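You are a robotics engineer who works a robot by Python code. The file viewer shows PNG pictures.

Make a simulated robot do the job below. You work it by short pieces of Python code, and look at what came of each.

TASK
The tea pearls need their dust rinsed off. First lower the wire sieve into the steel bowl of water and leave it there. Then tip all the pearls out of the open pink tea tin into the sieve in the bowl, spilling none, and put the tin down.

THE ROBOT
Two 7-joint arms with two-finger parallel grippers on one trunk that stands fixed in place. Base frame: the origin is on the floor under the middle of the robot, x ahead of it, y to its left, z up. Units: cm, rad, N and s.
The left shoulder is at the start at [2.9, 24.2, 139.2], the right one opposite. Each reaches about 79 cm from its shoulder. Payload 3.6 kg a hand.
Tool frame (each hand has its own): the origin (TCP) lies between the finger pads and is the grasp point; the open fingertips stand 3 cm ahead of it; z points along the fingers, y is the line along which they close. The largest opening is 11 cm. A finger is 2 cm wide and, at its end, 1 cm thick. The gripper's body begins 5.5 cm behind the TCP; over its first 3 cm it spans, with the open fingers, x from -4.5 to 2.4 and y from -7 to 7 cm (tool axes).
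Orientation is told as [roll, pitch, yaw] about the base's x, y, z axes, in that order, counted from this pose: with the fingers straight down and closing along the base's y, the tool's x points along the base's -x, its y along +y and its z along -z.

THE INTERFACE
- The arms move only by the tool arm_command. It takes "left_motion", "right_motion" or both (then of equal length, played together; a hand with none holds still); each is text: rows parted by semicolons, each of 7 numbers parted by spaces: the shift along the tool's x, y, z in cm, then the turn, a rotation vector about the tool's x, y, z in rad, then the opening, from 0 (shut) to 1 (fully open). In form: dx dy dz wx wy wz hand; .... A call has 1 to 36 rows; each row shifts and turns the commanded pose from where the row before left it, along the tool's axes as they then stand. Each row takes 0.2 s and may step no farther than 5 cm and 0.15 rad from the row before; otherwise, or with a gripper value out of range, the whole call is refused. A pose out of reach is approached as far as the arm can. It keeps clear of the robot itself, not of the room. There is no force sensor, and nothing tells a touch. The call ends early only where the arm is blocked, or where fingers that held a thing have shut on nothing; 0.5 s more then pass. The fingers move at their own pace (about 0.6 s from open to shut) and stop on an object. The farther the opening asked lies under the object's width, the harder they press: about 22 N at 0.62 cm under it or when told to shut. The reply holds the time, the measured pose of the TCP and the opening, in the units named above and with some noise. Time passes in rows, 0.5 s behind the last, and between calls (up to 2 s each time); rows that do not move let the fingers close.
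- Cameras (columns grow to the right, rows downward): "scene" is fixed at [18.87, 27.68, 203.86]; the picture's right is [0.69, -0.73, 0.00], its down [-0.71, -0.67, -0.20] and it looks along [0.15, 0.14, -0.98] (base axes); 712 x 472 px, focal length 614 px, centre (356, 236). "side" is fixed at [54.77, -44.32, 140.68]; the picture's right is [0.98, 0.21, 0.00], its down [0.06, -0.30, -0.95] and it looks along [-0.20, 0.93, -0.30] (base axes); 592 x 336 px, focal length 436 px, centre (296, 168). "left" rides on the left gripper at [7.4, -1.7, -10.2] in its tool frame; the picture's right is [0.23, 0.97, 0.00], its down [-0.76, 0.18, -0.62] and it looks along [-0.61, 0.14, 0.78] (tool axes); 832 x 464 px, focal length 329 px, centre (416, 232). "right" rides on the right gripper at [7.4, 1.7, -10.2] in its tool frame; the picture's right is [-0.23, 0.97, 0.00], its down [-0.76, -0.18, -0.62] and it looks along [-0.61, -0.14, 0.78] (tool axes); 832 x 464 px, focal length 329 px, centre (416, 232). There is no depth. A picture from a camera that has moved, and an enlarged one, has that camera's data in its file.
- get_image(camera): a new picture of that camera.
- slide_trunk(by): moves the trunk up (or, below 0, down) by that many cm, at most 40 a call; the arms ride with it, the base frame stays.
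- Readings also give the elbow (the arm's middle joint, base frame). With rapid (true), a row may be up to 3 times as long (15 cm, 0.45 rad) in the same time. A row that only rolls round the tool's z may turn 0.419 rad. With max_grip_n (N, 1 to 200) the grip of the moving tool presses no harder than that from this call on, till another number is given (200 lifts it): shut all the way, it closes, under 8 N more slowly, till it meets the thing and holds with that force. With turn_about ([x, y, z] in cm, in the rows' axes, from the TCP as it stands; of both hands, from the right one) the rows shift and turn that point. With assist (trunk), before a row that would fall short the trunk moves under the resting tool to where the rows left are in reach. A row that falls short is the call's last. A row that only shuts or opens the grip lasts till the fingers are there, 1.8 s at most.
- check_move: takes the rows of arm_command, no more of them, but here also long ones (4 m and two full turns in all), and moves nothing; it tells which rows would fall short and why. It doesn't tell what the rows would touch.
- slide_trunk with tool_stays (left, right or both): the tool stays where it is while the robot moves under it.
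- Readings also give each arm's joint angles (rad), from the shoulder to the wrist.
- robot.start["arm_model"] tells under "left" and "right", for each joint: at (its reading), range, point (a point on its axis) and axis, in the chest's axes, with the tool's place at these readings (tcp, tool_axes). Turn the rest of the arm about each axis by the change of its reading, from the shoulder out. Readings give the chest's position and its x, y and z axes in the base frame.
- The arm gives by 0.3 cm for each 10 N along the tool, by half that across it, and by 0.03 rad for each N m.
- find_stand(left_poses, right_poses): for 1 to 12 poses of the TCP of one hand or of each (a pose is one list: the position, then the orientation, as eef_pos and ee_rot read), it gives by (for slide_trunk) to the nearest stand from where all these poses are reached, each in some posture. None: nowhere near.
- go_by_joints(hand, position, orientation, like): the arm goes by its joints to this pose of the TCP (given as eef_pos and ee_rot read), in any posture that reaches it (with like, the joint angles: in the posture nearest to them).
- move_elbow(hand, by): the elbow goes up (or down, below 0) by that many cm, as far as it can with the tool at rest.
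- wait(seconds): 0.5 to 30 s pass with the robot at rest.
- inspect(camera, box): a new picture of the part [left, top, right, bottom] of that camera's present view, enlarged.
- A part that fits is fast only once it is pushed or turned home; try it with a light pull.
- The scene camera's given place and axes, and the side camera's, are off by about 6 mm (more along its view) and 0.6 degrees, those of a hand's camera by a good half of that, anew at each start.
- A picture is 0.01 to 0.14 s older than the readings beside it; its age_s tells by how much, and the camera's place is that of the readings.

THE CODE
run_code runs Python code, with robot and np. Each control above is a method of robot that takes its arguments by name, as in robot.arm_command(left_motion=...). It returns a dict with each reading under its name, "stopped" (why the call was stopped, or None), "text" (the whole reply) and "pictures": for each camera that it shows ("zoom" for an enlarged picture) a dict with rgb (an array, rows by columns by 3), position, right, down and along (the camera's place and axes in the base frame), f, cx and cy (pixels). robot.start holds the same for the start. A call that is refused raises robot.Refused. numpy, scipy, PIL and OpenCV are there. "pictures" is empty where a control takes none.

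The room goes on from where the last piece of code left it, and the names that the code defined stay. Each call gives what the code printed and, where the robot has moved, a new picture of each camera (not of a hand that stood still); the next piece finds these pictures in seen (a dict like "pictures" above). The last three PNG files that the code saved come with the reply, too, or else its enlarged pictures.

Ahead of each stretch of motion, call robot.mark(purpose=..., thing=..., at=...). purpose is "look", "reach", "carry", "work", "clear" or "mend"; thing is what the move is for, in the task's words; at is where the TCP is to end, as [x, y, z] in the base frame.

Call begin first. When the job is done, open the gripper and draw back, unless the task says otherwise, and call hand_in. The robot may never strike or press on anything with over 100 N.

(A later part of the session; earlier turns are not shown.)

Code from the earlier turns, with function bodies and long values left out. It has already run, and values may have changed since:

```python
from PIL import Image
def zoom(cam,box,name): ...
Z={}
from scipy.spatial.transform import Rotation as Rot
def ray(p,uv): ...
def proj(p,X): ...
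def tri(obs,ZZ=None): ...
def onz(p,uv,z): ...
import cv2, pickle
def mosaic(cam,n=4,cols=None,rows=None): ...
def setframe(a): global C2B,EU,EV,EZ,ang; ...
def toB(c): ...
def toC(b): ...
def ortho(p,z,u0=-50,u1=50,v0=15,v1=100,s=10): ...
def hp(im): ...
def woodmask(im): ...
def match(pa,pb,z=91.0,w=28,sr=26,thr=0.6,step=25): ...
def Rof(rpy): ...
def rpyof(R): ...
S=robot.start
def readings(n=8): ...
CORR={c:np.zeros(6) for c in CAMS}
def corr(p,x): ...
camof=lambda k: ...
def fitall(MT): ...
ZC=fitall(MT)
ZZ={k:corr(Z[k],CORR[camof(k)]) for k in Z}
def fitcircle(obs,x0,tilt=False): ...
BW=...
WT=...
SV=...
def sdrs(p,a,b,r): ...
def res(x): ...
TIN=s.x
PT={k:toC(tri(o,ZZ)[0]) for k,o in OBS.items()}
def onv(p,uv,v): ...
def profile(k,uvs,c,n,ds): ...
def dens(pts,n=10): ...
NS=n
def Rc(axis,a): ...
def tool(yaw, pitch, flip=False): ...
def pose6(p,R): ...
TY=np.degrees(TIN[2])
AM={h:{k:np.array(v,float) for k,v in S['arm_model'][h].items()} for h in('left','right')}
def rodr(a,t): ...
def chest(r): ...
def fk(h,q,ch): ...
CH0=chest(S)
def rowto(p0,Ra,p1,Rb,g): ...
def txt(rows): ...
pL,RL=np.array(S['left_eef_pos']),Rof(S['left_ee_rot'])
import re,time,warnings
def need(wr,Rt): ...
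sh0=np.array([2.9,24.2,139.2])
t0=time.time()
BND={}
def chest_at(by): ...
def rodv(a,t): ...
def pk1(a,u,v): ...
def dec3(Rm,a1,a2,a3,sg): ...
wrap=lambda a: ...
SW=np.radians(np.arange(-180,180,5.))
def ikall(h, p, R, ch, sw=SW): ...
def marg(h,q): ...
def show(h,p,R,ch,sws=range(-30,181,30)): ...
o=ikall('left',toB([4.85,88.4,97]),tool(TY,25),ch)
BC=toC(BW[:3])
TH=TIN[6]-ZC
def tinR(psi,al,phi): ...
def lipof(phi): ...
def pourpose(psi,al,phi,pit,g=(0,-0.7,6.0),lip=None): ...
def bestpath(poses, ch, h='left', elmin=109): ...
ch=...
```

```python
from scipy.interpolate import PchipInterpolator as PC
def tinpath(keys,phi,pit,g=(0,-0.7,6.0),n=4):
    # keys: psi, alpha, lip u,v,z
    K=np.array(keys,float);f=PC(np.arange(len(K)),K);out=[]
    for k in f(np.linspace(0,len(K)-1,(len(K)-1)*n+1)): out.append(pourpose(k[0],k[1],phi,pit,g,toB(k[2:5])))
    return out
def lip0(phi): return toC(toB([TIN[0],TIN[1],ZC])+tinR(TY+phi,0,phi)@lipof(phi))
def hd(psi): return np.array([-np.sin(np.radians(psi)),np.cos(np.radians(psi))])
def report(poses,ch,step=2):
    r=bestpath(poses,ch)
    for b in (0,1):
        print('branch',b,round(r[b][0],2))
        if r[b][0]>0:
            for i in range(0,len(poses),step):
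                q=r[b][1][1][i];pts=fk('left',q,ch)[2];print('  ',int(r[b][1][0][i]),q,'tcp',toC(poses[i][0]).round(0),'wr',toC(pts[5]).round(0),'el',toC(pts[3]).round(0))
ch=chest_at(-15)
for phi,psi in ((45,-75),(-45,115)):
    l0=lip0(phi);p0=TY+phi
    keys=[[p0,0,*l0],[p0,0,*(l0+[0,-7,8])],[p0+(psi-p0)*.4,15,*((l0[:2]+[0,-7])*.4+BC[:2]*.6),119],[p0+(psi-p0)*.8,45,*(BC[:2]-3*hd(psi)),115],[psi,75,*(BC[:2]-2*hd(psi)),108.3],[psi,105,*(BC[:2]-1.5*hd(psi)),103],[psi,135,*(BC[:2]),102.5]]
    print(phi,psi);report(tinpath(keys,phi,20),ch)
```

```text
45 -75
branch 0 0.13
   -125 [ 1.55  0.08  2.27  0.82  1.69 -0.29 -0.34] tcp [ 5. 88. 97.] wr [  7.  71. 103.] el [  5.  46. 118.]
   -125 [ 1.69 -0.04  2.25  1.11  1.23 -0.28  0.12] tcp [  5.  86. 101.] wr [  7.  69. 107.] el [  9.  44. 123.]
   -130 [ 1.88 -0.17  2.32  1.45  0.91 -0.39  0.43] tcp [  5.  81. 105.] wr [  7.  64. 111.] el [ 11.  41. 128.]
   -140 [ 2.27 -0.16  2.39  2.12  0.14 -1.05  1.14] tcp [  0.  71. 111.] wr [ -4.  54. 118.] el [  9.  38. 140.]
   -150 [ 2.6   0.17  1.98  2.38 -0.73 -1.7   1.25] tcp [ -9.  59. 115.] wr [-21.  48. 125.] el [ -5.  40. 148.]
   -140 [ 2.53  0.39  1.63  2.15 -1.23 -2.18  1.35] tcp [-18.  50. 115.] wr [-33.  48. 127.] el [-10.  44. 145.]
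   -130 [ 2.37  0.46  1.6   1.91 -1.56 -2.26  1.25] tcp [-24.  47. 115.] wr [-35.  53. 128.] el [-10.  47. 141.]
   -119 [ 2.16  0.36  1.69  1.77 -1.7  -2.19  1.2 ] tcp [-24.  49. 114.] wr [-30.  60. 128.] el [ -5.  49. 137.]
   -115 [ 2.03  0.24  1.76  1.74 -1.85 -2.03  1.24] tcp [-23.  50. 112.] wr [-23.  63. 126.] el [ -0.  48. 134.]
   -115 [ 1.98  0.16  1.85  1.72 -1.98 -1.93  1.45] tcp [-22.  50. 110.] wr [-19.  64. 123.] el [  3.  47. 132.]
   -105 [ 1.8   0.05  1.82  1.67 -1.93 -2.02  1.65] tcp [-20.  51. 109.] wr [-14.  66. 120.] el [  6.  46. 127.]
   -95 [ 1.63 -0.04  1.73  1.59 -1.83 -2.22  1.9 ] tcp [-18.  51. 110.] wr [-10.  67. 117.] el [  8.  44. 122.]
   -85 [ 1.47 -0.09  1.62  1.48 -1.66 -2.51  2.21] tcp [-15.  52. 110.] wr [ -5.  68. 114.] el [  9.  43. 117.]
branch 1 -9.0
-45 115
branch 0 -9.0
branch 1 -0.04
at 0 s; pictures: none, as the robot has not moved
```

```python
def dik(h,q,poses,ch,k_lim=0.0,k_c=0.0,qc=None,maxit=30):
    m=AM[h];lo,hi=m['range'].T;q=np.array(q,float);out=[];errs=[]
    for p,R in poses:
        for it in range(maxit):
            pp,RR,pts,axs=fk(h,q,ch)
            e=np.r_[(p-pp)/100,Rot.from_matrix(R@RR.T).as_rotvec()*0.3]
            if it>0 and np.linalg.norm(e)<3e-4: break
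            J=np.r_[np.cross(axs,pp-pts).T/100,axs.T*0.3];free=np.ones(7,bool)
            for _ in range(3):
                Jf=J*free;Ji=Jf.T@np.linalg.inv(Jf@Jf.T+1e-5*np.eye(6));dq=Ji@e
                if it==0:
                    g=k_lim*(np.maximum(0,.5-(q-lo))-np.maximum(0,.5-(hi-q)))+k_c*((qc if qc is not None else (lo+hi)/2)-q)
                    dq+=(np.eye(7)-Ji@Jf)@(g*free)
                bad=((q>=hi-1e-6)&(dq>0))|((q<=lo+1e-6)&(dq<0))
                if not bad.any():break
                free&=~bad
            dq*=min(1,.2/max(abs(dq).max(),1e-9));q=np.clip(q+dq,lo,hi)
        out.append(q.copy());errs.append(np.linalg.norm(e))
        if errs[-1]>.01: break
    return np.array(out),max(errs)
def mkkeys(phi,psi):
    l0=lip0(phi);p0=TY+phi
    return [[p0,0,*l0],[p0,0,*(l0+[0,-7,8])],[p0+(psi-p0)*.4,15,*((l0[:2]+[0,-7])*.4+BC[:2]*.6),119],[p0+(psi-p0)*.8,45,*(BC[:2]-3*hd(psi)),115],[psi,75,*(BC[:2]-2*hd(psi)),108.3],[psi,105,*(BC[:2]-1.5*hd(psi)),103],[psi,135,*(BC[:2]),102.5]]
ch=chest_at(-15);pit=20
g0=tinpath(mkkeys(0,0),0,pit)[0]
o=ikall('left',*g0,ch,np.radians([30.,60,80,100]));print(o)
starts={'b0':o[0][0,2],'b1':o[0][1,0]}
t0=time.time()
for nm,q0 in starts.items():
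  for phi in (0,45,-45,90,-90):
    line=[]
    for yaw in range(-180,181,30):
        psi=yaw+phi
        Q,e=dik('left',q0,tinpath(mkkeys(phi,psi),phi,pit),ch,k_lim=.3,maxit=15)
        if e<.003:
            el=np.array([fk('left',q,ch)[2][3] for q in Q]);line.append('yaw%d: m%.2f el%.0f-%.0f dq%.2f |'%(yaw,marg('left',Q).min(),el[:,2].min(),el[:,2].max(),abs(np.diff(Q,axis=0)).max()))
    print(nm,phi,' '.join(line),round(time.time()-t0))
```

```text
(array([[[ 0.87,  0.49, -0.2 ,  0.82, -0.34, -0.94, -1.69],
        [ 0.98,  0.66, -0.74,  0.82,  0.01, -1.05, -1.4 ],
        [ 1.12,  0.74, -1.16,  0.82,  0.22, -1.08, -1.21],
        [ 1.3 ,  0.76, -1.6 ,  0.82,  0.43, -1.07, -1.03]],

       [[ 0.87,  0.49, -0.2 ,  0.82,  2.31,  0.94,  0.96],
        [ 0.98,  0.66, -0.74,  0.82,  2.58,  1.05,  1.18],
        [ 1.12,  0.74, -1.16,  0.82,  2.78,  1.08,  1.35],
        [ 1.3 ,  0.76, -1.6 ,  0.82,  2.99,  1.07,  1.53]]]), array([[ 27.18,  38.08, 105.83],
       [ 26.97,  41.65, 108.98],
       [ 27.54,  43.08, 111.78],
       [ 28.59,  43.53, 114.76]]), np.float64(57.40500561965816))
b0 0 yaw-120: m0.00 el112-149 dq0.71 | yaw-90: m0.00 el112-145 dq1.11 | yaw90: m0.00 el104-136 dq0.97 | yaw120: m0.00 el102-135 dq0.66 | 0
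b0 45 yaw-180: m0.11 el112-140 dq0.94 | yaw-150: m0.06 el112-142 dq0.80 | yaw-120: m0.00 el112-145 dq0.70 | yaw-90: m0.00 el112-142 dq1.78 | yaw150: m0.00 el94-113 dq0.61 | yaw180: m0.00 el97-114 dq0.65 | 1
b0 -45 yaw150: m0.00 el101-135 dq0.86 | yaw180: m0.00 el102-136 dq0.89 | 1
b0 90 yaw-120: m0.09 el112-132 dq0.58 | yaw60: m0.01 el95-114 dq0.45 | yaw90: m0.00 el93-114 dq0.55 | yaw120: m0.00 el96-113 dq0.51 | yaw150: m0.00 el101-113 dq0.53 | 2
b0 -90 yaw120: m0.00 el97-114 dq0.64 | 2
b1 0 yaw90: m0.00 el100-137 dq0.75 | yaw120: m0.05 el101-138 dq0.76 | 2
b1 45 yaw150: m0.03 el94-108 dq0.65 | yaw180: m0.00 el95-112 dq0.68 | 3
b1 -45 yaw90: m0.00 el99-132 dq0.77 | yaw150: m0.00 el101-137 dq0.76 | yaw180: m0.00 el102-139 dq0.77 | 3
b1 90 yaw60: m0.12 el97-106 dq0.34 | yaw90: m0.21 el94-106 dq0.38 | yaw120: m0.15 el95-106 dq0.47 | yaw150: m0.01 el101-106 dq0.54 | 3
b1 -90 yaw90: m0.05 el95-106 dq0.64 | yaw120: m0.00 el98-113 dq0.70 | 4
at 0 s; pictures: none, as the robot has not moved
```

```python
def tinpose(c,yaw,pit,g=(0,-0.7,6.0)):
    Rt=Rc([0,0,1],yaw);return toB(c)+Rt@toB(g),Rt@tool(0,pit)
def after_lift(q0,pit,by0,by1,cend):
    ch=chest_at(by0);c0=np.array([TIN[0],TIN[1],ZC])
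    Q,e=dik('left',q0,[tinpose(c0+(cend-c0)*t,TY,pit) for t in np.linspace(0,1,8)],ch,k_lim=.3);q=Q[-1]
    for b in np.linspace(by0,by1,8):
        Q,e=dik('left',q,[tinpose(cend+[0,0,b-by0],TY,pit)],chest_at(b),k_lim=.3);q=Q[-1]
    return q,cend+[0,0,by1-by0]
def mkkeys2(phi,psi,c):
    l0=toC(toB(c)+tinR(TY+phi,0,phi)@lipof(phi));p0=TY+phi
    return [[p0,0,*l0],[p0+(psi-p0)*.4,20,*(l0[:2]*.45+BC[:2]*.55),(l0[2]+117)/2],[p0+(psi-p0)*.8,48,*(BC[:2]-3*hd(psi)),115],[psi,75,*(BC[:2]-2*hd(psi)),108.3],[psi,105,*(BC[:2]-1.5*hd(psi)),103],[psi,135,*(BC[:2]),102.5]]
t0=time.time()
for by1 in (0,10):
 for nm,q0 in starts.items():
  q1,c1=after_lift(q0,pit,-15,by1,np.array([5,78,ZC+3]));print(by1,nm,q1);ch=chest_at(by1)
  for phi in (0,45,-45,90,-90):
    line=[]
    for yaw in range(-180,181,30):
        psi=yaw+phi
        Q,e=dik('left',q1,tinpath(mkkeys2(phi,psi,c1),phi,pit,n=5),ch,k_lim=.3,maxit=15)
        if e<.003 and marg('left',Q).min()>0.03:
            el=np.array([fk('left',q,ch)[2][3] for q in Q]);line.append('yaw%d: m%.2f el%.0f-%.0f dq%.2f |'%(yaw,marg('left',Q).min(),el[:,2].min(),el[:,2].max(),abs(np.diff(Q,axis=0)).max()))
    print(nm,phi,' '.join(line),round(time.time()-t0))
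```

```text
0 b0 [ 0.91  0.88 -1.07  1.4   0.4  -1.6  -1.04]
b0 0  0
b0 45 yaw-180: m0.07 el126-141 dq0.88 | yaw-150: m0.03 el126-143 dq0.74 | 1
b0 -45 yaw-120: m0.25 el126-146 dq0.42 | yaw-90: m0.13 el126-152 dq0.30 | 1
b0 90 yaw0: m0.05 el126-131 dq0.20 | yaw30: m0.21 el117-126 dq0.18 | yaw60: m0.20 el110-126 dq0.18 | yaw90: m0.09 el108-126 dq0.22 | 2
b0 -90 yaw-120: m0.53 el126-143 dq0.50 | yaw-90: m0.43 el126-145 dq0.36 | yaw-60: m0.30 el126-147 dq0.25 | yaw-30: m0.15 el126-145 dq0.23 | 2
0 b1 [ 0.54  0.5  -0.22  1.4   2.23  1.41  0.72]
b1 0 yaw120: m0.06 el113-138 dq0.32 | 3
b1 45 yaw150: m0.05 el109-116 dq0.30 | yaw180: m0.04 el109-120 dq0.32 | 3
b1 -45  3
b1 90 yaw60: m0.04 el109-116 dq0.15 | yaw90: m0.23 el109-116 dq0.18 | yaw120: m0.06 el111-116 dq0.21 | 4
b1 -90 yaw0: m0.03 el114-127 dq0.27 | yaw60: m0.16 el108-116 dq0.21 | 4
10 b0 [ 0.91  0.85 -1.09  1.34  0.39 -1.57 -1.05]
b0 0  4
b0 45 yaw30: m0.14 el135-145 dq0.29 | yaw60: m0.25 el127-136 dq0.28 | yaw90: m0.14 el121-136 dq0.23 | yaw120: m0.09 el119-136 dq0.27 | yaw150: m0.05 el118-136 dq0.31 | 5
b0 -45 yaw-120: m0.15 el136-154 dq1.02 | yaw-90: m0.40 el135-156 dq0.35 | 5
b0 90 yaw-30: m0.31 el132-141 dq0.21 | yaw0: m0.37 el128-137 dq0.19 | yaw30: m0.52 el123-136 dq0.16 | yaw60: m0.44 el119-136 dq0.17 | yaw90: m0.27 el120-136 dq0.20 | 5
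b0 -90 yaw-90: m0.57 el131-148 dq0.31 | yaw-60: m0.49 el133-148 dq0.24 | yaw-30: m0.40 el131-146 dq0.22 | 6
10 b1 [ 0.55  0.48 -0.23  1.34  2.23  1.38  0.73]
b1 0  6
b1 45  6
b1 -45  7
b1 90  7
b1 -90 yaw-90: m0.12 el120-134 dq0.35 | yaw-60: m0.24 el118-134 dq0.40 | yaw-30: m0.10 el124-136 dq0.23 | yaw0: m0.27 el122-133 dq0.21 | yaw30: m0.35 el118-127 dq0.17 | yaw60: m0.28 el118-127 dq0.19 | 7
at 0 s; pictures: none, as the robot has not moved
```

```python
Z['c4']=zoom('scene',[425,250,485,350],'c4');ZZ['c4']=corr(Z['c4'],CORR['scene'])
Z['s5']=zoom('side',[238,255,330,307],'s5');ZZ['s5']=corr(Z['s5'],CORR['side'])
# sieve frame: origin rim centre, y toward hook, z up
SC=toC(SV[:3]);print(SC,toC(NS))
ch=CH0
for pit_ in (25,35,45):
    print('grasp',pit_);show('left',toB([10.1,42,97.6]),tool(0,pit_),ch,range(-30,181,30))
    print('place',pit_);show('left',toB(np.r_[BC[:2]-16*hd(35),105.5]),tool(35,pit_+24),ch,range(0,151,30))
    print(robot.check_move(left_motion=txt([rowto(pL,RL,toB([10.1,42,97.6]),tool(0,pit_),1)]))['text'])
```

```text
c4 (472, 712, 3) {'position': array([ 18.87,  27.68, 203.86]), 'right': array([ 0.69, -0.73,  0.  ]), 'down': array([-0.71, -0.67, -0.2 ]), 'along': array([ 0.15,  0.14, -0.98]), 'f': 2899.9, 'cx': -111.3, 'cy': -66.1, 'age_s': 0.101}
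s5 (336, 592, 3) {'position': array([ 54.77, -44.32, 140.68]), 'right': array([0.98, 0.21, 0.  ]), 'down': array([ 0.06, -0.3 , -0.95]), 'along': array([-0.2 ,  0.93, -0.3 ]), 'f': 2803.9, 'cx': 373.2, 'cy': -559.1, 'age_s': 0.096}
[10.18 59.2  99.05] [ 0.03 -0.1   0.99]
grasp 25
D 42.2
-30 [-13.42   8.42 109.74] [-0.29 -0.26 -0.21  1.79 -1.07 -1.15 -1.51] [1.45 1.15 1.  ] [0.14 0.14]
0 [-18.03  18.39 107.99] [-0.14  0.1  -0.55  1.79 -0.63 -1.65 -1.19] [1.53 1.65 0.96] [0.51 0.51]
30 [-18.18  29.37 109.74] [ 0.14  0.39 -0.97  1.79 -0.07 -2.14 -0.71] [1.59 2.14 0.96] [0.72 0.72]
60 [-13.83  38.43 114.51] [ 0.55  0.52 -1.5   1.79  0.65 -2.58 -0.04] [1.69 2.58 1.  ] [0.28 0.28]
90 [ -6.14  43.13 121.04] [ 0.98  0.44 -2.05  1.79  1.3  -2.74  0.56] [2.06 2.74 1.32] [0.12 0.12]
120 [  2.82  42.21 127.56] [ 1.29  0.18 -2.5   1.79  1.5  -2.41  0.71] [2.81 2.41 2.02] [0.06 0.05]
150 [ 10.66  35.93 132.34] [ 1.46 -0.17 -2.85  1.79  1.58 -1.94  0.73] [-2.82  1.94  2.61] [-0.29 -0.29]
180 [ 15.27  25.96 134.09] [ 1.51 -0.56  3.1   1.79  1.64 -1.44  0.71] [-2.32  1.44  3.03] [-0.53 -0.53]
place 25
D 27.0
0 [-21.82  15.13 108.86] [-0.31  0.09 -0.25  2.41  0.3  -2.64 -0.75] [1.25 2.64 0.2 ] [0.1 0.1]
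30 [-26.25  28.07 111.37] [nan nan nan nan nan nan nan] [nan nan nan] [-9. -9.]
60 [-25.01  40.1  118.22] [nan nan nan nan nan nan nan] [nan nan nan] [-9. -9.]
90 [-18.44  48.01 127.58] [ 1.06  0.91 -1.88  2.41  2.11 -2.97  1.28] [2.45 2.97 1.62] [-0.11 -0.11]
120 [ -8.29  49.66 136.94] [ 1.6   0.63 -2.5   2.41  1.69 -2.1   0.95] [-2.89  2.1   2.65] [ 0.07 -0.03]
150 [  2.71  44.62 143.8 ] [ 1.84  0.21 -2.83  2.41  1.54 -1.51  0.92] [-2.48  1.51 -3.1 ] [-0.26 -0.26]
left hand would fall short: row 1 (row 1: joint 1, 2 at its end (1 is at the shoulder); short by 19.3 cm and 0.977 rad; another posture of the arm reaches the last pose; with assist the robot looks for a place from which the rows are in reach)
grasp 35
D 40.2
-30 [-12.31   8.18 109.9 ] [-0.27 -0.3  -0.17  1.88 -0.8  -1.22 -1.74] [1.68 1.22 0.73] [0.11 0.11]
0 [-17.67  18.28 107.96] [-0.14  0.09 -0.49  1.88 -0.41 -1.69 -1.32] [1.71 1.69 0.79] [0.49 0.49]
30 [-18.63  29.68 109.9 ] [ 0.13  0.4  -0.89  1.88  0.1  -2.13 -0.79] [1.78 2.13 0.88] [0.64 0.64]
60 [-14.94  39.31 115.21] [ 0.55  0.57 -1.42  1.88  0.7  -2.45 -0.18] [1.96 2.45 1.08] [0.42 0.42]
90 [ -7.59  44.6  122.46] [ 1.01  0.51 -2.    1.88  1.16 -2.46  0.29] [2.4  2.46 1.53] [0.4 0.4]
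120 [  1.45  44.13 129.72] [ 1.36  0.26 -2.47  1.88  1.35 -2.15  0.5 ] [3.   2.15 2.15] [ 0.1  -0.14]
150 [  9.76  38.02 135.03] [ 1.55 -0.1  -2.82  1.88  1.43 -1.72  0.6 ] [-2.76  1.72  2.68] [-0.25 -0.25]
180 [ 15.11  27.91 136.97] [ 1.62 -0.5  -3.13  1.88  1.47 -1.25  0.66] [-2.37  1.25  3.11] [-0.56 -0.56]
place 35
D 25.6
0 [-20.44  14.77 108.63] [-0.29  0.04 -0.11  2.46  0.58 -2.75 -0.74] [1.34 2.75 0.02] [0.05 0.05]
30 [-26.84  27.01 111.3 ] [nan nan nan nan nan nan nan] [nan nan nan] [-9. -9.]
60 [-27.63  39.01 118.59] [nan nan nan nan nan nan nan] [nan nan nan] [-9. -9.]
90 [-22.57  47.57 128.56] [ 1.    1.05 -1.73  2.46  1.69 -2.5   0.73] [2.87 2.5  1.91] [ 0.05 -0.01]
120 [-13.05  50.38 138.52] [ 1.67  0.79 -2.5   2.46  1.51 -1.89  0.71] [-2.84  1.89  2.64] [0.05 0.02]
150 [ -1.59  46.7  145.81] [ 1.92  0.36 -2.86  2.46  1.35 -1.35  0.79] [-2.55  1.35 -3.11] [-0.3 -0.3]
left hand would fall short: row 1 (row 1: joint 1, 2 at its end (1 is at the shoulder); short by 17.4 cm and 0.873 rad; another posture of the arm reaches the last pose; with assist the robot looks for a place from which the rows are in reach)
grasp 45
D 38.8
-30 [-10.63   8.4  110.02] [-0.23 -0.34 -0.11  1.94 -0.54 -1.35 -1.91] [1.84 1.35 0.47] [0.07 0.07]
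0 [-16.81  18.37 107.89] [-0.12  0.06 -0.41  1.94 -0.18 -1.77 -1.42] [1.86 1.78 0.61] [0.47 0.47]
30 [-18.79  29.93 110.02] [ 0.12  0.41 -0.79  1.94  0.3  -2.13 -0.87] [1.97 2.13 0.8 ] [0.57 0.57]
60 [-16.06  39.98 115.82] [ 0.54  0.61 -1.32  1.94  0.79 -2.32 -0.31] [2.22 2.32 1.12] [0.54 0.54]
90 [ -9.35  45.82 123.75] [ 1.04  0.59 -1.93  1.94  1.11 -2.22  0.08] [2.67 2.22 1.64] [0.57 0.19]
120 [ -0.45  45.9  131.68] [ 1.42  0.35 -2.43  1.94  1.25 -1.91  0.3 ] [-3.12  1.91  2.21] [ 0.13 -0.26]
150 [  8.25  40.18 137.48] [ 1.63 -0.01 -2.79  1.94  1.3  -1.5   0.45] [-2.71  1.5   2.72] [-0.22 -0.22]
180 [ 14.42  30.2  139.61] [ 1.71 -0.42 -3.09  1.94  1.28 -1.06  0.6 ] [-2.43  1.06 -3.11] [-0.53 -0.53]
place 45
D 24.9
0 [-18.78  14.94 108.35] [-0.25 -0.01  0.04  2.49  1.12 -3.1  -0.48] [ 1.19  3.1  -0.4 ] [-0.24 -0.24]
30 [-27.15  25.99 111.16] [nan nan nan nan nan nan nan] [nan nan nan] [-9. -9.]
60 [-30.08  37.5  118.85] [ 0.01  0.91 -0.55  2.49  1.76 -2.85  0.46] [2.33 2.85 1.02] [0.01 0.01]
90 [-26.77  46.38 129.35] [ 0.85  1.18 -1.51  2.49  1.53 -2.2   0.38] [3.12 2.2  1.97] [ 0.03 -0.26]
120 [-18.12  50.27 139.84] [ 1.75  0.95 -2.54  2.49  1.38 -1.66  0.46] [-2.77  1.66  2.6 ] [0.03 0.03]
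150 [ -6.45  48.1  147.53] [ 2.01  0.51 -2.93  2.49  1.19 -1.16  0.62] [-2.59  1.16  3.13] [-0.36 -0.36]
left hand would fall short: row 1 (row 1: joint 1, 2 at its end (1 is at the shoulder); short by 15.3 cm and 0.768 rad; another posture of the arm reaches the last pose; with assist the robot looks for a place from which the rows are in reach)
at 0 s; pictures: scene, side, c4.png, s5.png
```

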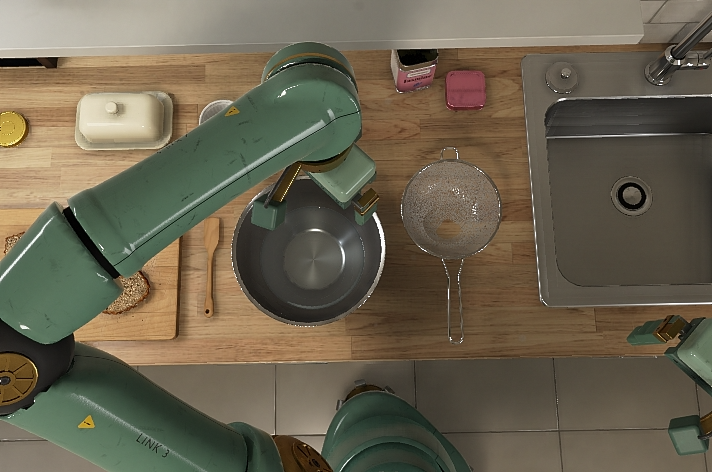

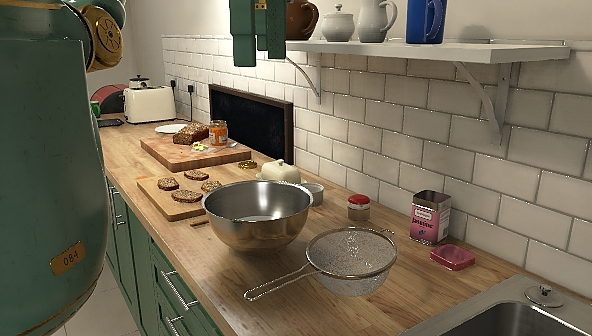

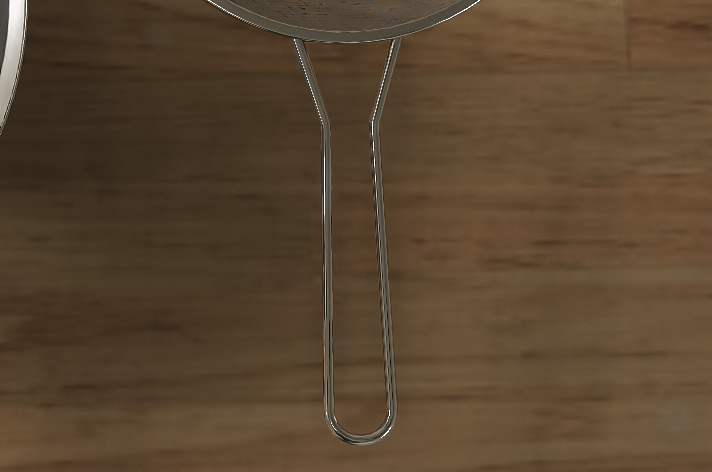

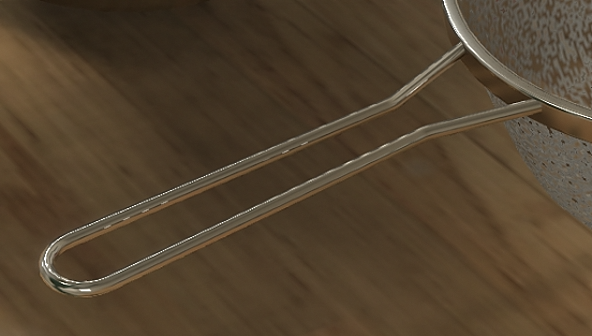

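```python
for nm,o in {'kL':[('c4',(325,123)),('s5',(395,101)),('l2',(386,168))],'kR':[('c4',(375,122)),('s5',(422,133)),('l2',(367,181))],'tip':[('c4',(361,440)),('s5',(51,279)),('l2',(246,6))]}.items():
    X,e=tri(o,ZZ);PT[nm]=toC(X);print(nm,PT[nm],e)
ey=PT['hook']-PT['tip'];print(np.degrees(np.arctan2(ey[2],ey[1])),np.degrees(np.arctan2(-ey[0],ey[1])))
e2=(PT['kL']+PT['kR'])/2-PT['tip'];print(np.degrees(np.arctan2(e2[2],e2[1])),np.degrees(np.arctan2(-e2[0],e2[1])))
def Rs_(yaw,tilt,roll=0): return Rc([0,0,1],yaw)@Rc([1,0,0],-tilt)@Rc([0,1,0],roll)
RS0=Rs_(-0.25,-5.9,1.7)
for k in ('hook','hookL','hookR','hbL','hbR','kL','kR','tip'): print(k,toC(RS0.T@toB(PT[k]-SC)))
bz=np.array([0.3,0.5,1.5,2.5,3.5,4.0,4.5,5.5,6.5,7.5,8.5,9.5,10.5,12.5]);br=np.array([5.08,5.6,6.9,8.0,9.0,9.48,9.9,10.48,10.9,11.26,11.57,11.8,12.0,12.17])
from scipy.spatial import cKDTree
pr_=np.r_[np.c_[np.linspace(0,5,60),np.full(60,.3)],np.c_[np.interp(np.linspace(.3,12.5,300),bz,br),np.linspace(.3,12.5,300)]];KD=cKDTree(pr_)
def bowlclear(r,z):
    d=KD.query(np.c_[r,z])[0];return np.where((z>.3)&((r<np.interp(z,bz,br))|(z>12.6)),d,-d)
t=np.linspace(0,np.pi,200);bas=np.c_[8.3*np.sign(np.cos(t))*abs(np.cos(t))**(2/2.6),-8.12*np.sin(t)**(2/2.6)]
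for th in (8,12,14,15,16,17,18,19,20,22,24):
    a=np.radians(th);Rr=np.array([[np.cos(a),np.sin(a)],[-np.sin(a),np.cos(a)]])
    for L in np.arange(9,16,.02):
        c=np.array([-12.3,12.55])-Rr@[-L,-0.47];B=c+bas@Rr.T;H=c+np.array([[11.25,-0.1],[9,-1.2]])@Rr.T
        cb=bowlclear(abs(B[:,0]),B[:,1]).min();chk=bowlclear(abs(H[:,0]),H[:,1])
        if min(cb,chk.min())<0.03: print(th,'L',round(L,2),'centre',c,'basket',round(cb,2),'hook',chk,'low',B[B[:,1].argmin()]);break
```

```text
kL [ 9.2  47.4  97.57] [0.01 0.02 0.01]
kR [11.02 47.29 97.5 ] [0.11 0.12 0.02]
tip [10.1  35.72 96.4 ] [0.04 0.03 0.03]
6.242058175983257 -0.23768793818667816
5.572616424534192 -0.06131381818822892
hook [ 0.02 11.03 -0.01]
hookL [-1.58  8.93 -0.06]
hookR [ 1.49  8.95 -0.09]
hbL [-1.89 -8.8  -0.38]
hbR [ 1.88 -8.89 -0.32]
kL [ -0.92 -11.89  -0.29]
kR [  0.9  -12.    -0.28]
tip [  0.03 -23.62  -0.22]
8 L 13.02 centre [ 0.66 11.2 ] basket 2.46 hook [0.03 2.15] low [1.89 2.95]
12 L 9.0 centre [-3.4  11.14] basket -0.23 hook [3.87 5.91] low [-2.05  2.79]
14 L 9.0 centre [-3.45 10.83] basket -0.4 hook [3.77 5.65] low [-2.    2.43]
15 L 9.0 centre [-3.49 10.67] basket -0.48 hook [3.72 5.51] low [-2.05  2.26]
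16 L 9.0 centre [-3.52 10.52] basket -0.57 hook [3.67 5.36] low [-2.11  2.08]
17 L 9.0 centre [-3.56 10.37] basket -0.66 hook [3.6  5.22] low [-2.17  1.9 ]
18 L 9.0 centre [-3.6  10.22] basket -0.76 hook [3.52 5.09] low [-2.23  1.72]
19 L 9.0 centre [-3.64 10.06] basket -0.85 hook [3.41 4.96] low [-2.3   1.55]
20 L 9.0 centre [-3.68  9.91] basket -0.95 hook [3.26 4.82] low [-2.37  1.37]
22 L 9.0 centre [-3.78  9.61] basket -1.14 hook [2.97 4.56] low [-2.53  1.03]
24 L 9.0 centre [-3.89  9.32] basket -1.34 hook [2.69 4.26] low [-2.7   0.69]
at 0 s; pictures: none, as the robot has not moved
```

```python
def rest(th,L):
    a=np.radians(th);Rr=np.array([[np.cos(a),np.sin(a)],[-np.sin(a),np.cos(a)]])
    c=np.array([-12.3,12.55])-Rr@[-L,-0.47];B=c+bas@Rr.T;H=c+np.array([[11.22,-0.1],[9,-1.2]])@Rr.T
    cb=bowlclear(abs(B[:,0]),B[:,1]);return c,cb.min(),B[cb.argmin()],bowlclear(abs(H[:,0]),H[:,1]),B[B[:,1].argmin()]
for th in (12,14,16,17,18,19,20,21,22,23,24,26):
    for L in np.arange(10.7,16,.02):
        r=rest(th,L)
        if min(r[1],r[3].min())<0.03: print(th,round(L,2),r);break
def sievepose(c,Rs,gam,gd=17.2,ga=1.0):
    Rt=tool(0,gam);return toB(c)+Rs@(toB([0,-gd,-0.26])-Rt[:,2]*ga),Rs@Rt
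def sievepath(keys,gam,n=5):
    K=np.array(keys,float);f=PC(np.arange(len(K)),K)
    return [sievepose(k[:3],Rs_(*k[3:6]),gam) for k in f(np.linspace(0,len(K)-1,(len(K)-1)*n+1))]
for gam in (40,50):
  for Y in (55,70,85):
    ce=np.r_[BC[:2]-0.8*hd(Y),ZC+8.8]
    keys=[[*SC,-.25,-5.9,1.7],[*(SC+[0,0,11]),3,-5,1],[*(SC[:2]*.7+ce[:2]*.3+[0,1]),114.5,Y*.3,0,0],[*(ce[:2]),113.5,Y,12,0],[*ce,Y,20,0]]
    ps=sievepath(keys,gam)
    for sw in (60,90):
        q0=ikall('left',*ps[0],CH0,np.radians([sw]))[0][0,0]
        Q,e=dik('left',q0,ps,CH0,k_lim=0.1);print(gam,Y,sw,round(e,4),marg('left',Q).min().round(2),Q[0],Q[15 if len(Q)>15 else -1],Q[-1])
```

```text
12 12.9 (array([ 0.42, 10.33]), np.float64(1.6826161592025852), array([1.77, 1.98]), array([0.01, 2.08]), array([1.77, 1.98]))
14 12.8 (array([0.23, 9.91]), np.float64(1.215440310213966), array([1.68, 1.52]), array([0.03, 2.08]), array([1.68, 1.52]))
16 12.7 (array([0.04, 9.5 ]), np.float64(0.7581162932946567), array([1.45, 1.06]), array([0.02, 2.02]), array([1.45, 1.06]))
17 12.66 (array([-0.06,  9.3 ]), np.float64(0.5311486813057802), array([1.33, 0.83]), array([0.02, 1.96]), array([1.33, 0.83]))
18 12.6 (array([-0.17,  9.1 ]), np.float64(0.31195780191969574), array([1.19, 0.61]), array([0.03, 1.87]), array([1.19, 0.61]))
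19 12.52 (array([-0.31,  8.92]), np.float64(0.10366961040576367), array([1.03, 0.4 ]), array([0.02, 1.8 ]), array([1.03, 0.4 ]))
20 12.06 (array([-0.81,  8.87]), np.float64(0.02878106432692345), array([0.5 , 0.33]), array([0.39, 2.07]), array([0.5 , 0.33]))
21 11.44 (array([-1.45,  8.89]), np.float64(0.027484586096035185), array([-0.17,  0.33]), array([0.88, 2.49]), array([-0.17,  0.33]))
22 10.88 (array([-2.04,  8.91]), np.float64(0.02809657248738011), array([-0.67,  0.33]), array([1.26, 2.87]), array([-0.79,  0.33]))
23 10.7 (array([-2.27,  8.8 ]), np.float64(-0.10924625731772347), array([-1.05,  0.2 ]), array([1.28, 2.89]), array([-1.05,  0.2 ]))
24 10.7 (array([-2.33,  8.63]), np.float64(-0.3025803763244361), array([-1.15, -0.  ]), array([1.13, 2.76]), array([-1.15, -0.  ]))
26 10.7 (array([-2.48,  8.28]), np.float64(-0.6868868747942705), array([-1.36, -0.39]), array([0.86, 2.5 ]), array([-1.36, -0.39]))
40 55 60 0.0172 0.0 [ 0.56  0.55 -1.46  1.87  0.77 -2.53 -0.11] [ 0.21 -0.4  -0.02  2.31 -0.09 -2.86 -1.  ] [ 0.21 -0.4  -0.02  2.31 -0.09 -2.86 -1.  ]
40 55 90 0.0001 0.0 [ 1.02  0.48 -2.03  1.87  1.24 -2.53  0.35] [ 1.85  0.77 -2.11  2.31  2.4  -2.33  0.97] [ 1.41  0.88 -1.98  2.2   1.89 -2.15  0.78]
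40 70 60 0.0106 0.0 [ 0.56  0.55 -1.46  1.87  0.77 -2.53 -0.11] [ 0.31 -0.4  -0.05  2.05 -0.11 -2.86 -0.83] [ 0.31 -0.4  -0.05  2.05 -0.11 -2.86 -0.83]
40 70 90 0.0001 0.0 [ 1.02  0.48 -2.03  1.87  1.24 -2.53  0.35] [ 1.85  0.77 -2.11  2.03  2.48 -2.32  0.93] [ 1.45  0.86 -1.95  1.96  2.01 -2.08  0.76]
40 85 60 0.0203 0.0 [ 0.56  0.55 -1.46  1.87  0.77 -2.53 -0.11] [ 0.5  -0.4   0.13  1.81 -0.12 -2.86 -0.65] [ 0.5  -0.4   0.13  1.81 -0.12 -2.86 -0.65]
40 85 90 0.0001 0.0 [ 1.02  0.48 -2.03  1.87  1.24 -2.53  0.35] [ 1.84  0.76 -2.12  1.76  2.57 -2.31  0.9 ] [ 1.48  0.84 -1.95  1.71  2.12 -2.03  0.73]
50 55 60 0.0189 0.0 [ 0.56  0.59 -1.36  1.93  0.84 -2.4  -0.25] [ 0.17 -0.4  -0.09  2.33  0.06 -2.86 -1.05] [ 0.17 -0.4  -0.09  2.33  0.06 -2.86 -1.05]
50 55 90 0.0 0.15 [ 1.05  0.56 -1.95  1.93  1.17 -2.29  0.13] [ 1.77  0.94 -1.95  2.36  2.31 -2.29  0.85] [ 1.33  1.03 -1.84  2.26  1.76 -2.    0.58]
50 70 60 0.0103 0.0 [ 0.56  0.59 -1.36  1.93  0.84 -2.4  -0.25] [ 0.26 -0.4  -0.12  2.15  0.06 -2.86 -0.95] [ 0.26 -0.4  -0.12  2.15  0.06 -2.86 -0.95]
50 70 90 0.0 0.22 [ 1.05  0.56 -1.95  1.93  1.17 -2.29  0.13] [ 1.77  0.92 -1.94  2.11  2.38 -2.27  0.86] [ 1.37  0.99 -1.81  2.04  1.88 -1.95  0.62]
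50 85 60 0.0197 0.0 [ 0.56  0.59 -1.36  1.93  0.84 -2.4  -0.25] [ 0.38 -0.4  -0.02  1.97  0.06 -2.86 -0.79] [ 0.38 -0.4  -0.02  1.97  0.06 -2.86 -0.79]
50 85 90 0.0 0.22 [ 1.05  0.56 -1.95  1.93  1.17 -2.29  0.13] [ 1.77  0.91 -1.95  1.85  2.45 -2.26  0.86] [ 1.41  0.97 -1.81  1.82  1.98 -1.9   0.64]
at 0 s; pictures: none, as the robot has not moved
```

```python
for gam in (40,45,50):
  for Y in (65,):
    ce=np.r_[BC[:2]-0.8*hd(Y),ZC+8.87]
    keys=[[*SC,-.25,-5.9,1.7],[*(SC+[0,2,10]),5,3,1],[*(SC[:2]*.75+ce[:2]*.25+[0,2]),114.3,Y*.35,12,0],[*(ce[:2]),113,Y,18,0],[*ce,Y,20,0]]
    ps=sievepath(keys,gam)
    for sw in (90,100,110):
      for kl in (0,.1):
        q0=ikall('left',*ps[0],CH0,np.radians([sw]))[0][0,0]
        Q,e=dik('left',q0,ps,CH0,k_lim=kl);print(gam,Y,sw,kl,round(e,4),marg('left',Q).min().round(2),Q.min(0),Q.max(0))
GAM=45
pg,Rg=sievepose(SC,RS0,GAM);print(toC(pg))
pp=pg+toB([0,-1.5,8]);Rp=Rc([1,0,0],-10)@Rg
qp=ikall('left',pp,Rp,CH0,np.radians([100]))[0][0,0];print(qp)
qs=np.array(S['left_joint angles'])
for t_ in np.linspace(0,1,11):
    p,R,pts,_=fk('left',qs+(qp-qs)*t_,CH0);print(toC(p),toC(R[:,2]),'wr',toC(pts[5]),'el',toC(pts[3]),'cam',toC(p+R@[7.4,-1.7,-10.2]))
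print(toC(fk('right',S['right_joint angles'],CH0)[2]))
```

```text
40 65 90 0 0.0001 0.16 [ 1.02  0.48 -2.02  1.87  1.24 -2.7   0.35] [ 1.8   0.91 -1.82  2.18  2.47 -2.19  0.94]
40 65 90 0.1 0.0001 0.19 [ 1.02  0.48 -2.03  1.87  1.24 -2.67  0.35] [ 1.86  0.9  -1.86  2.18  2.44 -2.11  0.89]
40 65 100 0 0.0001 0.33 [ 1.15  0.41 -2.19  1.87  1.32 -2.49  0.37] [ 1.91  0.88 -1.93  2.18  2.41 -2.05  0.85]
40 65 100 0.1 0.0001 0.33 [ 1.15  0.41 -2.19  1.87  1.32 -2.49  0.37] [ 1.92  0.88 -1.95  2.18  2.41 -2.03  0.84]
40 65 110 0 0.0001 0.23 [ 1.26  0.32 -2.34  1.87  1.37 -2.33  0.33] [ 2.01  0.83 -2.05  2.18  2.36 -1.9   0.76]
40 65 110 0.1 0.0001 0.24 [ 1.25  0.33 -2.33  1.87  1.37 -2.35  0.34] [ 1.98  0.85 -2.02  2.18  2.38 -1.96  0.79]
45 65 90 0 0.0001 0.3 [ 1.04  0.52 -1.99  1.9   1.2  -2.55  0.22] [ 1.79  0.98 -1.76  2.21  2.41 -2.08  0.86]
45 65 90 0.1 0.0001 0.3 [ 1.04  0.52 -1.99  1.9   1.2  -2.53  0.23] [ 1.82  0.97 -1.79  2.21  2.39 -2.04  0.84]
45 65 100 0 0.0001 0.3 [ 1.17  0.45 -2.16  1.9   1.27 -2.35  0.24] [ 1.91  0.95 -1.9   2.21  2.35 -1.94  0.77]
45 65 100 0.1 0.0001 0.3 [ 1.17  0.45 -2.16  1.9   1.27 -2.36  0.24] [ 1.9   0.95 -1.89  2.21  2.36 -1.95  0.78]
45 65 110 0 0.0001 0.25 [ 1.29  0.37 -2.32  1.9   1.32 -2.2   0.21] [ 2.03  0.9  -2.04  2.21  2.31 -1.8   0.68]
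45 65 110 0.1 0.0001 0.26 [ 1.28  0.37 -2.31  1.9   1.32 -2.21  0.21] [ 2.    0.92 -2.01  2.21  2.32 -1.85  0.71]
50 65 90 0 0.0001 0.28 [ 1.05  0.56 -1.95  1.93  1.17 -2.41  0.1 ] [ 1.76  1.04 -1.72  2.23  2.35 -1.97  0.78]
50 65 90 0.1 0.0001 0.28 [ 1.05  0.56 -1.95  1.93  1.17 -2.41  0.1 ] [ 1.77  1.04 -1.73  2.23  2.35 -1.96  0.78]
50 65 100 0 0.0001 0.28 [ 1.19  0.49 -2.13  1.93  1.23 -2.22  0.11] [ 1.91  1.01 -1.88  2.23  2.3  -1.84  0.7 ]
50 65 100 0.1 0.0001 0.28 [ 1.19  0.5  -2.13  1.93  1.23 -2.23  0.11] [ 1.9   1.02 -1.87  2.23  2.3  -1.84  0.7 ]
50 65 110 0 0.0001 0.27 [ 1.31  0.41 -2.29  1.93  1.28 -2.07  0.09] [ 2.05  0.97 -2.03  2.23  2.26 -1.7   0.61]
50 65 110 0.1 0.0001 0.28 [ 1.31  0.42 -2.29  1.93  1.27 -2.09  0.09] [ 2.02  0.98 -2.    2.23  2.27 -1.74  0.63]
[10.12 41.34 97.65]
[ 1.38  0.55 -2.08  2.19  1.52 -2.3   0.28]
[ -9.96  53.06 140.12] [-0.  0. -1.] wr [ -9.94  53.04 159.11] el [-31.85  34.18 160.77] cam [-14.    46.62 150.31]
[-14.54  54.06 134.03] [-0.02 -0.08 -1.  ] wr [-14.12  55.6  152.96] el [-35.29  36.06 155.84] cam [-18.6   48.65 144.79]
[-16.64  53.68 127.18] [-0.06 -0.17 -0.98] wr [-15.54  56.87 145.88] el [-37.12  38.11 150.4 ] cam [-20.91  49.7  138.48]
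[-16.41  52.31 120.51] [-0.11 -0.24 -0.97] wr [-14.24  56.8  138.84] el [-37.24  40.3  144.91] cam [-20.91  50.   132.17]
[-14.34  50.34 114.69] [-0.19 -0.26 -0.95] wr [-10.72  55.32 132.66] el [-35.68  42.53 139.82] cam [-18.88  49.73 126.55]
[-11.03  48.11 110.1 ] [-0.27 -0.23 -0.93] wr [ -5.81  52.43 127.85] el [-32.63  44.67 135.51] cam [-15.28  49.   122.05]
[ -7.02  45.93 106.86] [-0.34 -0.12 -0.93] wr [ -0.49  48.27 124.55] el [-28.33  46.56 132.28] cam [-10.64  47.86 118.9 ]
[ -2.69  43.99 104.92] [-0.37  0.04 -0.93] wr [  4.32  43.14 122.55] el [-23.14  48.01 130.31] cam [ -5.46  46.28 117.12]
[  1.7   42.36 104.16] [-0.33  0.25 -0.91] wr [  7.93  37.53 121.45] el [-17.42  48.85 129.63] cam [ -0.22  44.24 116.59]
[  6.02  41.02 104.46] [-0.21  0.47 -0.86] wr [  9.98  32.06 120.73] el [-11.53  48.95 130.21] cam [  4.65  41.71 117.08]
[ 10.13  39.84 105.66] [-0.02  0.65 -0.76] wr [ 10.47  27.4  120.02] el [ -5.81  48.2  131.87] cam [  8.79  38.77 118.26]
[[ 14.39 -10.37 139.16]
 [ 19.18 -15.2  139.16]
 [ 25.34 -10.22 144.16]
 [ 37.93   3.72 155.68]
 [ 36.15  12.95 157.91]
 [ 27.54  30.48 159.39]
 [ 27.53  30.47 153.89]]
at 0 s; pictures: none, as the robot has not moved
```

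```python
from scipy.spatial.transform import Slerp
def lin(a,b,n): 
    sl=Slerp([0,1],Rot.from_matrix([a[1],b[1]]));return [(a[0]+(b[0]-a[0])*t,sl(t).as_matrix()) for t in np.linspace(0,1,n+1)[1:]]
pp=toB([10.1,44,118.5]);Rp=tool(0,62)
for sw in (85,95,105):
    qp=ikall('left',pp,Rp,CH0,np.radians([sw]))[0][0,0];print(sw,qp)
    Q,e=dik('left',qp,lin((pp,Rp),(pg,Rg),10),CH0);print(Q[-1],e)
qp=ikall('left',pp,Rp,CH0,np.radians([100]))[0][0,0];print(qp)
for t_ in np.linspace(0,1,11):
    p,R,pts,_=fk('left',qs+(qp-qs)*t_,CH0);print(toC(p),toC(R[:,2]),'wr',toC(pts[5]),'el',toC(pts[3]),'cam',toC(p+R@[7.4,-1.7,-10.2]))
```

```text
85 [ 1.38  0.86 -1.48  2.3   1.94 -2.42 -0.07]
[ 0.93  0.55 -1.86  1.9   1.13 -2.45  0.16] 3.3037831672261197e-06
95 [ 1.62  0.86 -1.74  2.3   1.86 -2.18 -0.15]
[ 1.14  0.47 -2.12  1.9   1.25 -2.33  0.3 ] 3.855850337369536e-06
105 [ 1.84  0.81 -1.99  2.3   1.8  -1.95 -0.21]
[ 1.31  0.35 -2.34  1.9   1.33 -2.17  0.38] 4.697539809741203e-06
[ 1.73  0.84 -1.87  2.3   1.82 -2.06 -0.18]
[ -9.96  53.06 140.12] [-0.  0. -1.] wr [ -9.94  53.04 159.11] el [-31.85  34.18 160.77] cam [-14.    46.62 150.31]
[-13.58  53.59 135.93] [ 0.03 -0.05 -1.  ] wr [-14.1   54.52 154.9 ] el [-35.52  35.11 156.49] cam [-18.41  48.01 146.29]
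[-14.93  53.35 131.09] [ 0.05 -0.11 -0.99] wr [-15.82  55.35 149.96] el [-37.71  36.5  151.75] cam [-20.72  49.01 141.55]
[-14.14  52.57 126.35] [ 0.05 -0.16 -0.99] wr [-15.12  55.52 145.09] el [-38.34  38.34 147.03] cam [-20.87  49.78 136.78]
[-11.67  51.42 122.28] [ 0.04 -0.18 -0.98] wr [-12.37  54.91 140.94] el [-37.44  40.55 142.77] cam [-19.06  50.4  132.58]
[ -8.09  50.02 119.22] [ 0.01 -0.18 -0.98] wr [ -8.22  53.41 137.91] el [-35.18  42.98 139.37] cam [-15.68  50.81 129.39]
[ -3.98  48.48 117.28] [-0.03 -0.13 -0.99] wr [ -3.41  50.95 136.11] el [-31.81  45.4  137.13] cam [-11.19  50.91 127.47]
[  0.16  46.97 116.38] [-0.06 -0.03 -1.  ] wr [  1.31  47.59 135.33] el [-27.63  47.58 136.22] cam [ -6.08  50.55 126.86]
[  3.99  45.62 116.37] [-0.07  0.11 -0.99] wr [  5.34  43.55 135.21] el [-23.    49.27 136.71] cam [ -0.84  49.6  127.45]
[  7.33  44.6  117.12] [-0.05  0.28 -0.96] wr [  8.32  39.23 135.31] el [-18.26  50.25 138.5 ] cam [  4.1   47.98 128.94]
[ 10.11  44.01 118.51] [ 0.    0.47 -0.88] wr [ 10.11  35.09 135.29] el [-13.72  50.34 141.41] cam [  8.41  45.75 130.99]
at 0 s; pictures: none, as the robot has not moved
```

```python
qp=ikall('left',pp,Rp,CH0,np.radians([97]))[0][0,0]
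def L3(p): return [round(float(a),2) for a in p]
ST=dict(S)
def upd(r):
    ST.update({k:v for k,v in r.items() if k!='pictures'})
    p,R=cur();print('stopped:',r['stopped'],'| t',r.get('time_s'),'tcpC',toC(p),'z',toC(R[:,2]),'y',toC(R[:,1]),'open',ST['left_opening'],'q',ST['left_joint angles'],'el',toC(ST['left_elbow']),'chest',ST['chest position'])
def cur(): return np.array(ST['left_eef_pos'],float),Rof(ST['left_ee_rot'])
robot.mark(purpose='reach',thing='wire sieve',at=L3(pg))
r=robot.go_by_joints(hand='left',position=L3(pp),orientation=[float(a) for a in rpyof(Rp)],like=[float(a) for a in qp])
print(r['text']);upd(r)
```

```text
time_s: 3.0
left_eef_pos: [38.18, 24.1, 118.41]
left_ee_rot: [-0.002, 0.485, -2.353]
left_opening: 10.98
left_joint angles: [1.682, 0.845, -1.813, 2.3, 1.841, -2.114, -0.166]
left_elbow: [25.88, 45.93, 140.41]
right_eef_pos: [41.0, 2.44, 140.45]
right_ee_rot: [0.001, -0.001, 0.001]
right_opening: 11.01
right_joint angles: [2.164, 0.086, -1.681, 1.34, -1.681, 2.021, -2.571]
right_elbow: [29.71, -23.83, 155.46]
trunk travel left (down, up): [-50.6, 25.7]
chest position: [0.95, 0.1, 139.34]
chest axes: [[0.9996, 0.0, -0.0265], [0.0, 1.0, -0.0003], [0.0265, 0.0003, 0.9996]]
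stopped: None | t 3.0 tcpC [ 10.11  44.   118.41] z [-0.    0.47 -0.88] y [ 1.  0. -0.] open 10.98 q [1.682, 0.845, -1.813, 2.3, 1.841, -2.114, -0.166] el [-14.    50.83 140.41] chest [0.95, 0.1, 139.34]
at 3 s; pictures: scene, left, side
```

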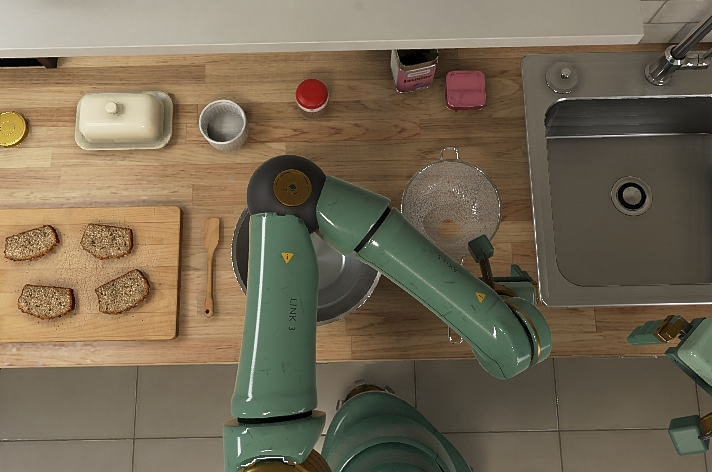

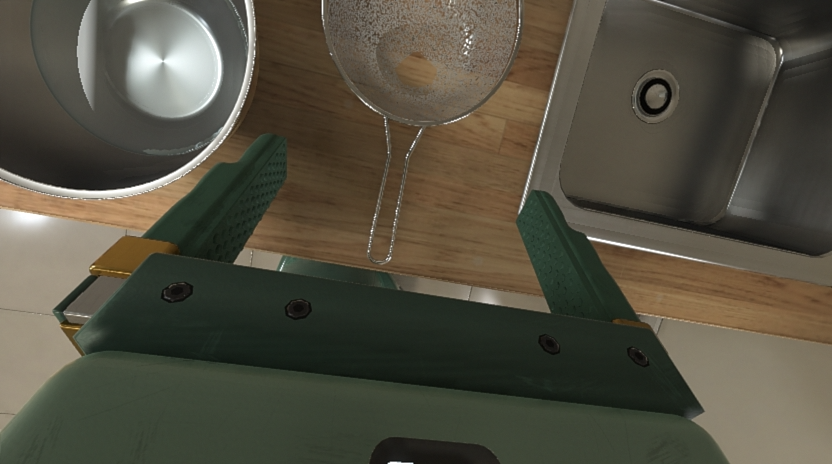

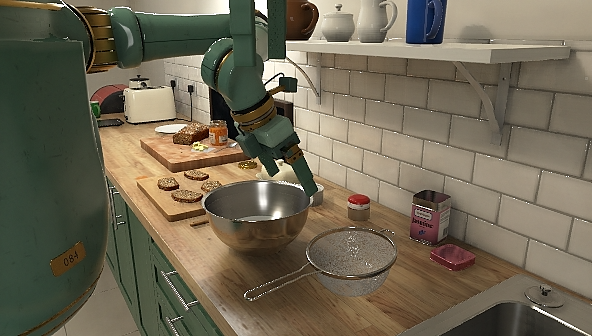

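```python
def cam(c,box=None):
    p=robot.get_image(camera=c)['pictures'][c] if box is None else robot.inspect(camera=c,box=[int(b) for b in box])['pictures']['zoom']
    return corr(p,CORR[c])
def overlay(p,sets,name,rad=1):
    im=p['rgb'].copy();cols=[(255,0,0),(0,255,0),(0,128,255),(255,255,0),(255,0,255)]
    for i,X in enumerate(sets):
        for q in np.atleast_2d(proj(p,X)):
            if abs(q).max()<5000: cv2.circle(im,(int(q[0]),int(q[1])),rad,cols[i%5],-1)
    Image.fromarray(im).save(name)
tt=np.linspace(0,2*np.pi,60,endpoint=False)
def circ(c,r,R=np.eye(3)): return np.asarray(c)+(np.c_[np.cos(tt),np.sin(tt),0*tt]*r)@R.T
SM=toB(np.array([[0,11.03,0],[-1.55,8.94,-.07],[1.55,8.94,-.07],[-1.89,-8.85,-.35],[1.89,-8.85,-.35],[-.91,-11.95,-.28],[.91,-11.95,-.28],[0,-23.62,-.22],[-1.1,-22.5,-.23],[1.1,-22.5,-.23]]))
def sievepts(c,Rs): return np.r_[toB(c)+SM@Rs.T,circ(toB(c),8.96,Rs)]
p=cam('left',[0,0,560,300]);overlay(p,[sievepts(SC,RS0),circ(BW[:3],13),circ(WT[:3],WT[3])],'a.png',2)
CMD=(pp,Rp)
def rows(poses,g,start=None):
    a=start or CMD;out=[];g=np.broadcast_to(g,len(poses))
    for b,gg in zip(poses,g): out.append(rowto(a[0],a[1],b[0],b[1],gg));a=b
    return np.array(out)
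Y=65;ce=np.r_[BC[:2]-0.8*hd(Y),ZC+8.87]
keysS=[[*SC,-.25,-5.9,1.7],[*(SC+[0,2,10]),5,3,1],[*(SC[:2]*.75+ce[:2]*.25+[0,2]),114.3,Y*.35,12,0],[*(ce[:2]),113,Y,18,0],[*ce,Y,20,0]]
ps=lin(CMD,(pg,Rg),8)+sievepath(keysS,GAM)[1:]
print(robot.check_move(left_motion=txt(rows(ps,.5)))['text'])
```

```text
every row is in reach
at 3 s; pictures: scene, side, a.png
```

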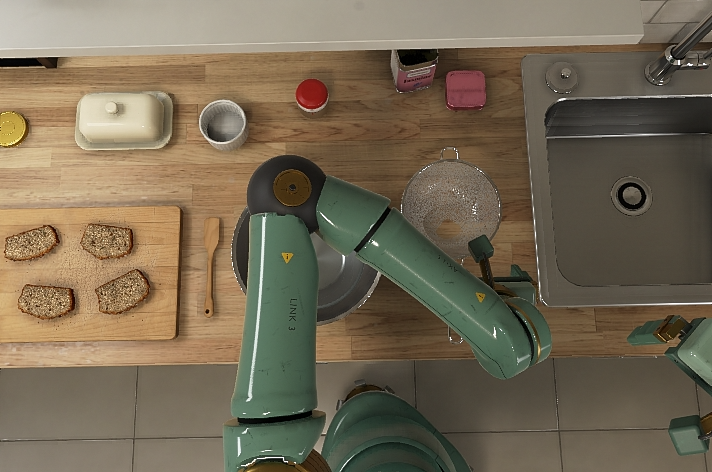

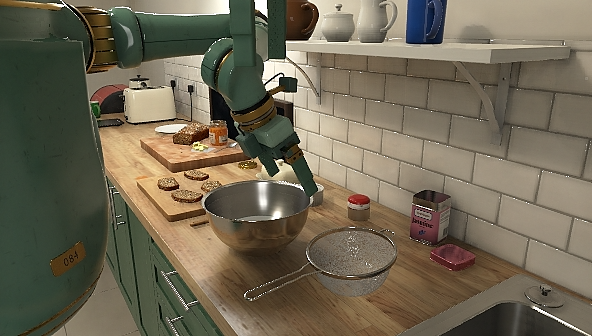

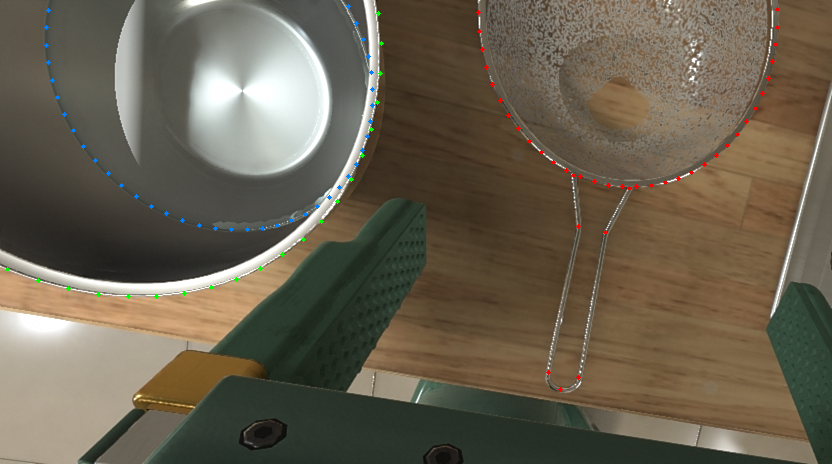

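```python
def timed(dense,vmax=3.5,wmax=0.12,ramp=3,start=None,nmin=3):
    # resample a dense list of poses into rows with eased start and end
    ps=[start or CMD]+list(dense);Pp=np.array([a[0] for a in ps]);RR=Rot.from_matrix([a[1] for a in ps])
    d=np.maximum(np.linalg.norm(np.diff(Pp,axis=0),axis=1)/vmax,(RR[:-1].inv()*RR[1:]).magnitude()/wmax)+1e-6;s=np.r_[0,np.cumsum(d)]
    n=nmin
    while True:
        i=np.arange(n);v=np.minimum(1,np.minimum((i+1)/(ramp+.5),(n-i)/(ramp+1.)))
        if v.sum()>=s[-1]:break
        n+=1
    ss=np.minimum(np.cumsum(v)/v.sum()*s[-1],s[-1]);sl=Slerp(s,RR)
    return [(np.array([np.interp(x,s,Pp[:,k]) for k in range(3)]),sl(x).as_matrix()) for x in ss]
LOG=[]
def go(poses,g,**kw):
    global CMD
    rw=rows(poses,g);q0=list(ST['left_joint angles']);ch=chest(ST)
    r=robot.arm_command(left_motion=txt(rw),**kw);upd(r);CMD=poses[-1];p,R=cur()
    LOG.append((q0,poses,ch,list(ST['left_joint angles'])))
    print(len(rw),'rows; err',toC(p-CMD[0]),np.degrees(toC(Rot.from_matrix(R@CMD[1].T).as_rotvec())),'model q',dik('left',q0,poses,ch)[0][-1])
    if r['stopped'] or 'short' in r['text']: print(r['text'])
    return r
ps=timed(lin(CMD,(pg,Rg),20));n=len(ps)
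g=list(np.linspace(1,.36,n+1)[1:])+[.27,.2,0]
robot.mark(purpose='reach',thing='wire sieve',at=L3(pg))
r=go(ps+[ps[-1]]*3,g)
overlay(cam('side',[200,200,420,325]),[sievepts(SC,RS0)],'a.png',2)
overlay(cam('left'),[sievepts(SC,RS0)],'b.png',2)
```

```text
stopped: None | t 6.8 tcpC [10.26 41.46 97.59] z [-0.02  0.78 -0.63] y [ 1.   -0.   -0.03] open 2.58 q [1.197, 0.429, -2.192, 1.897, 1.288, -2.29, 0.328] el [ -4.03  45.38 126.22] chest [0.94, 0.06, 139.35]
12 rows; err [ 0.15  0.13 -0.06] [-0.04  0.15 -0.14] model q [ 1.19  0.43 -2.19  1.9   1.28 -2.29  0.33]
at 7 s; pictures: scene, left, side, a.png, b.png
```

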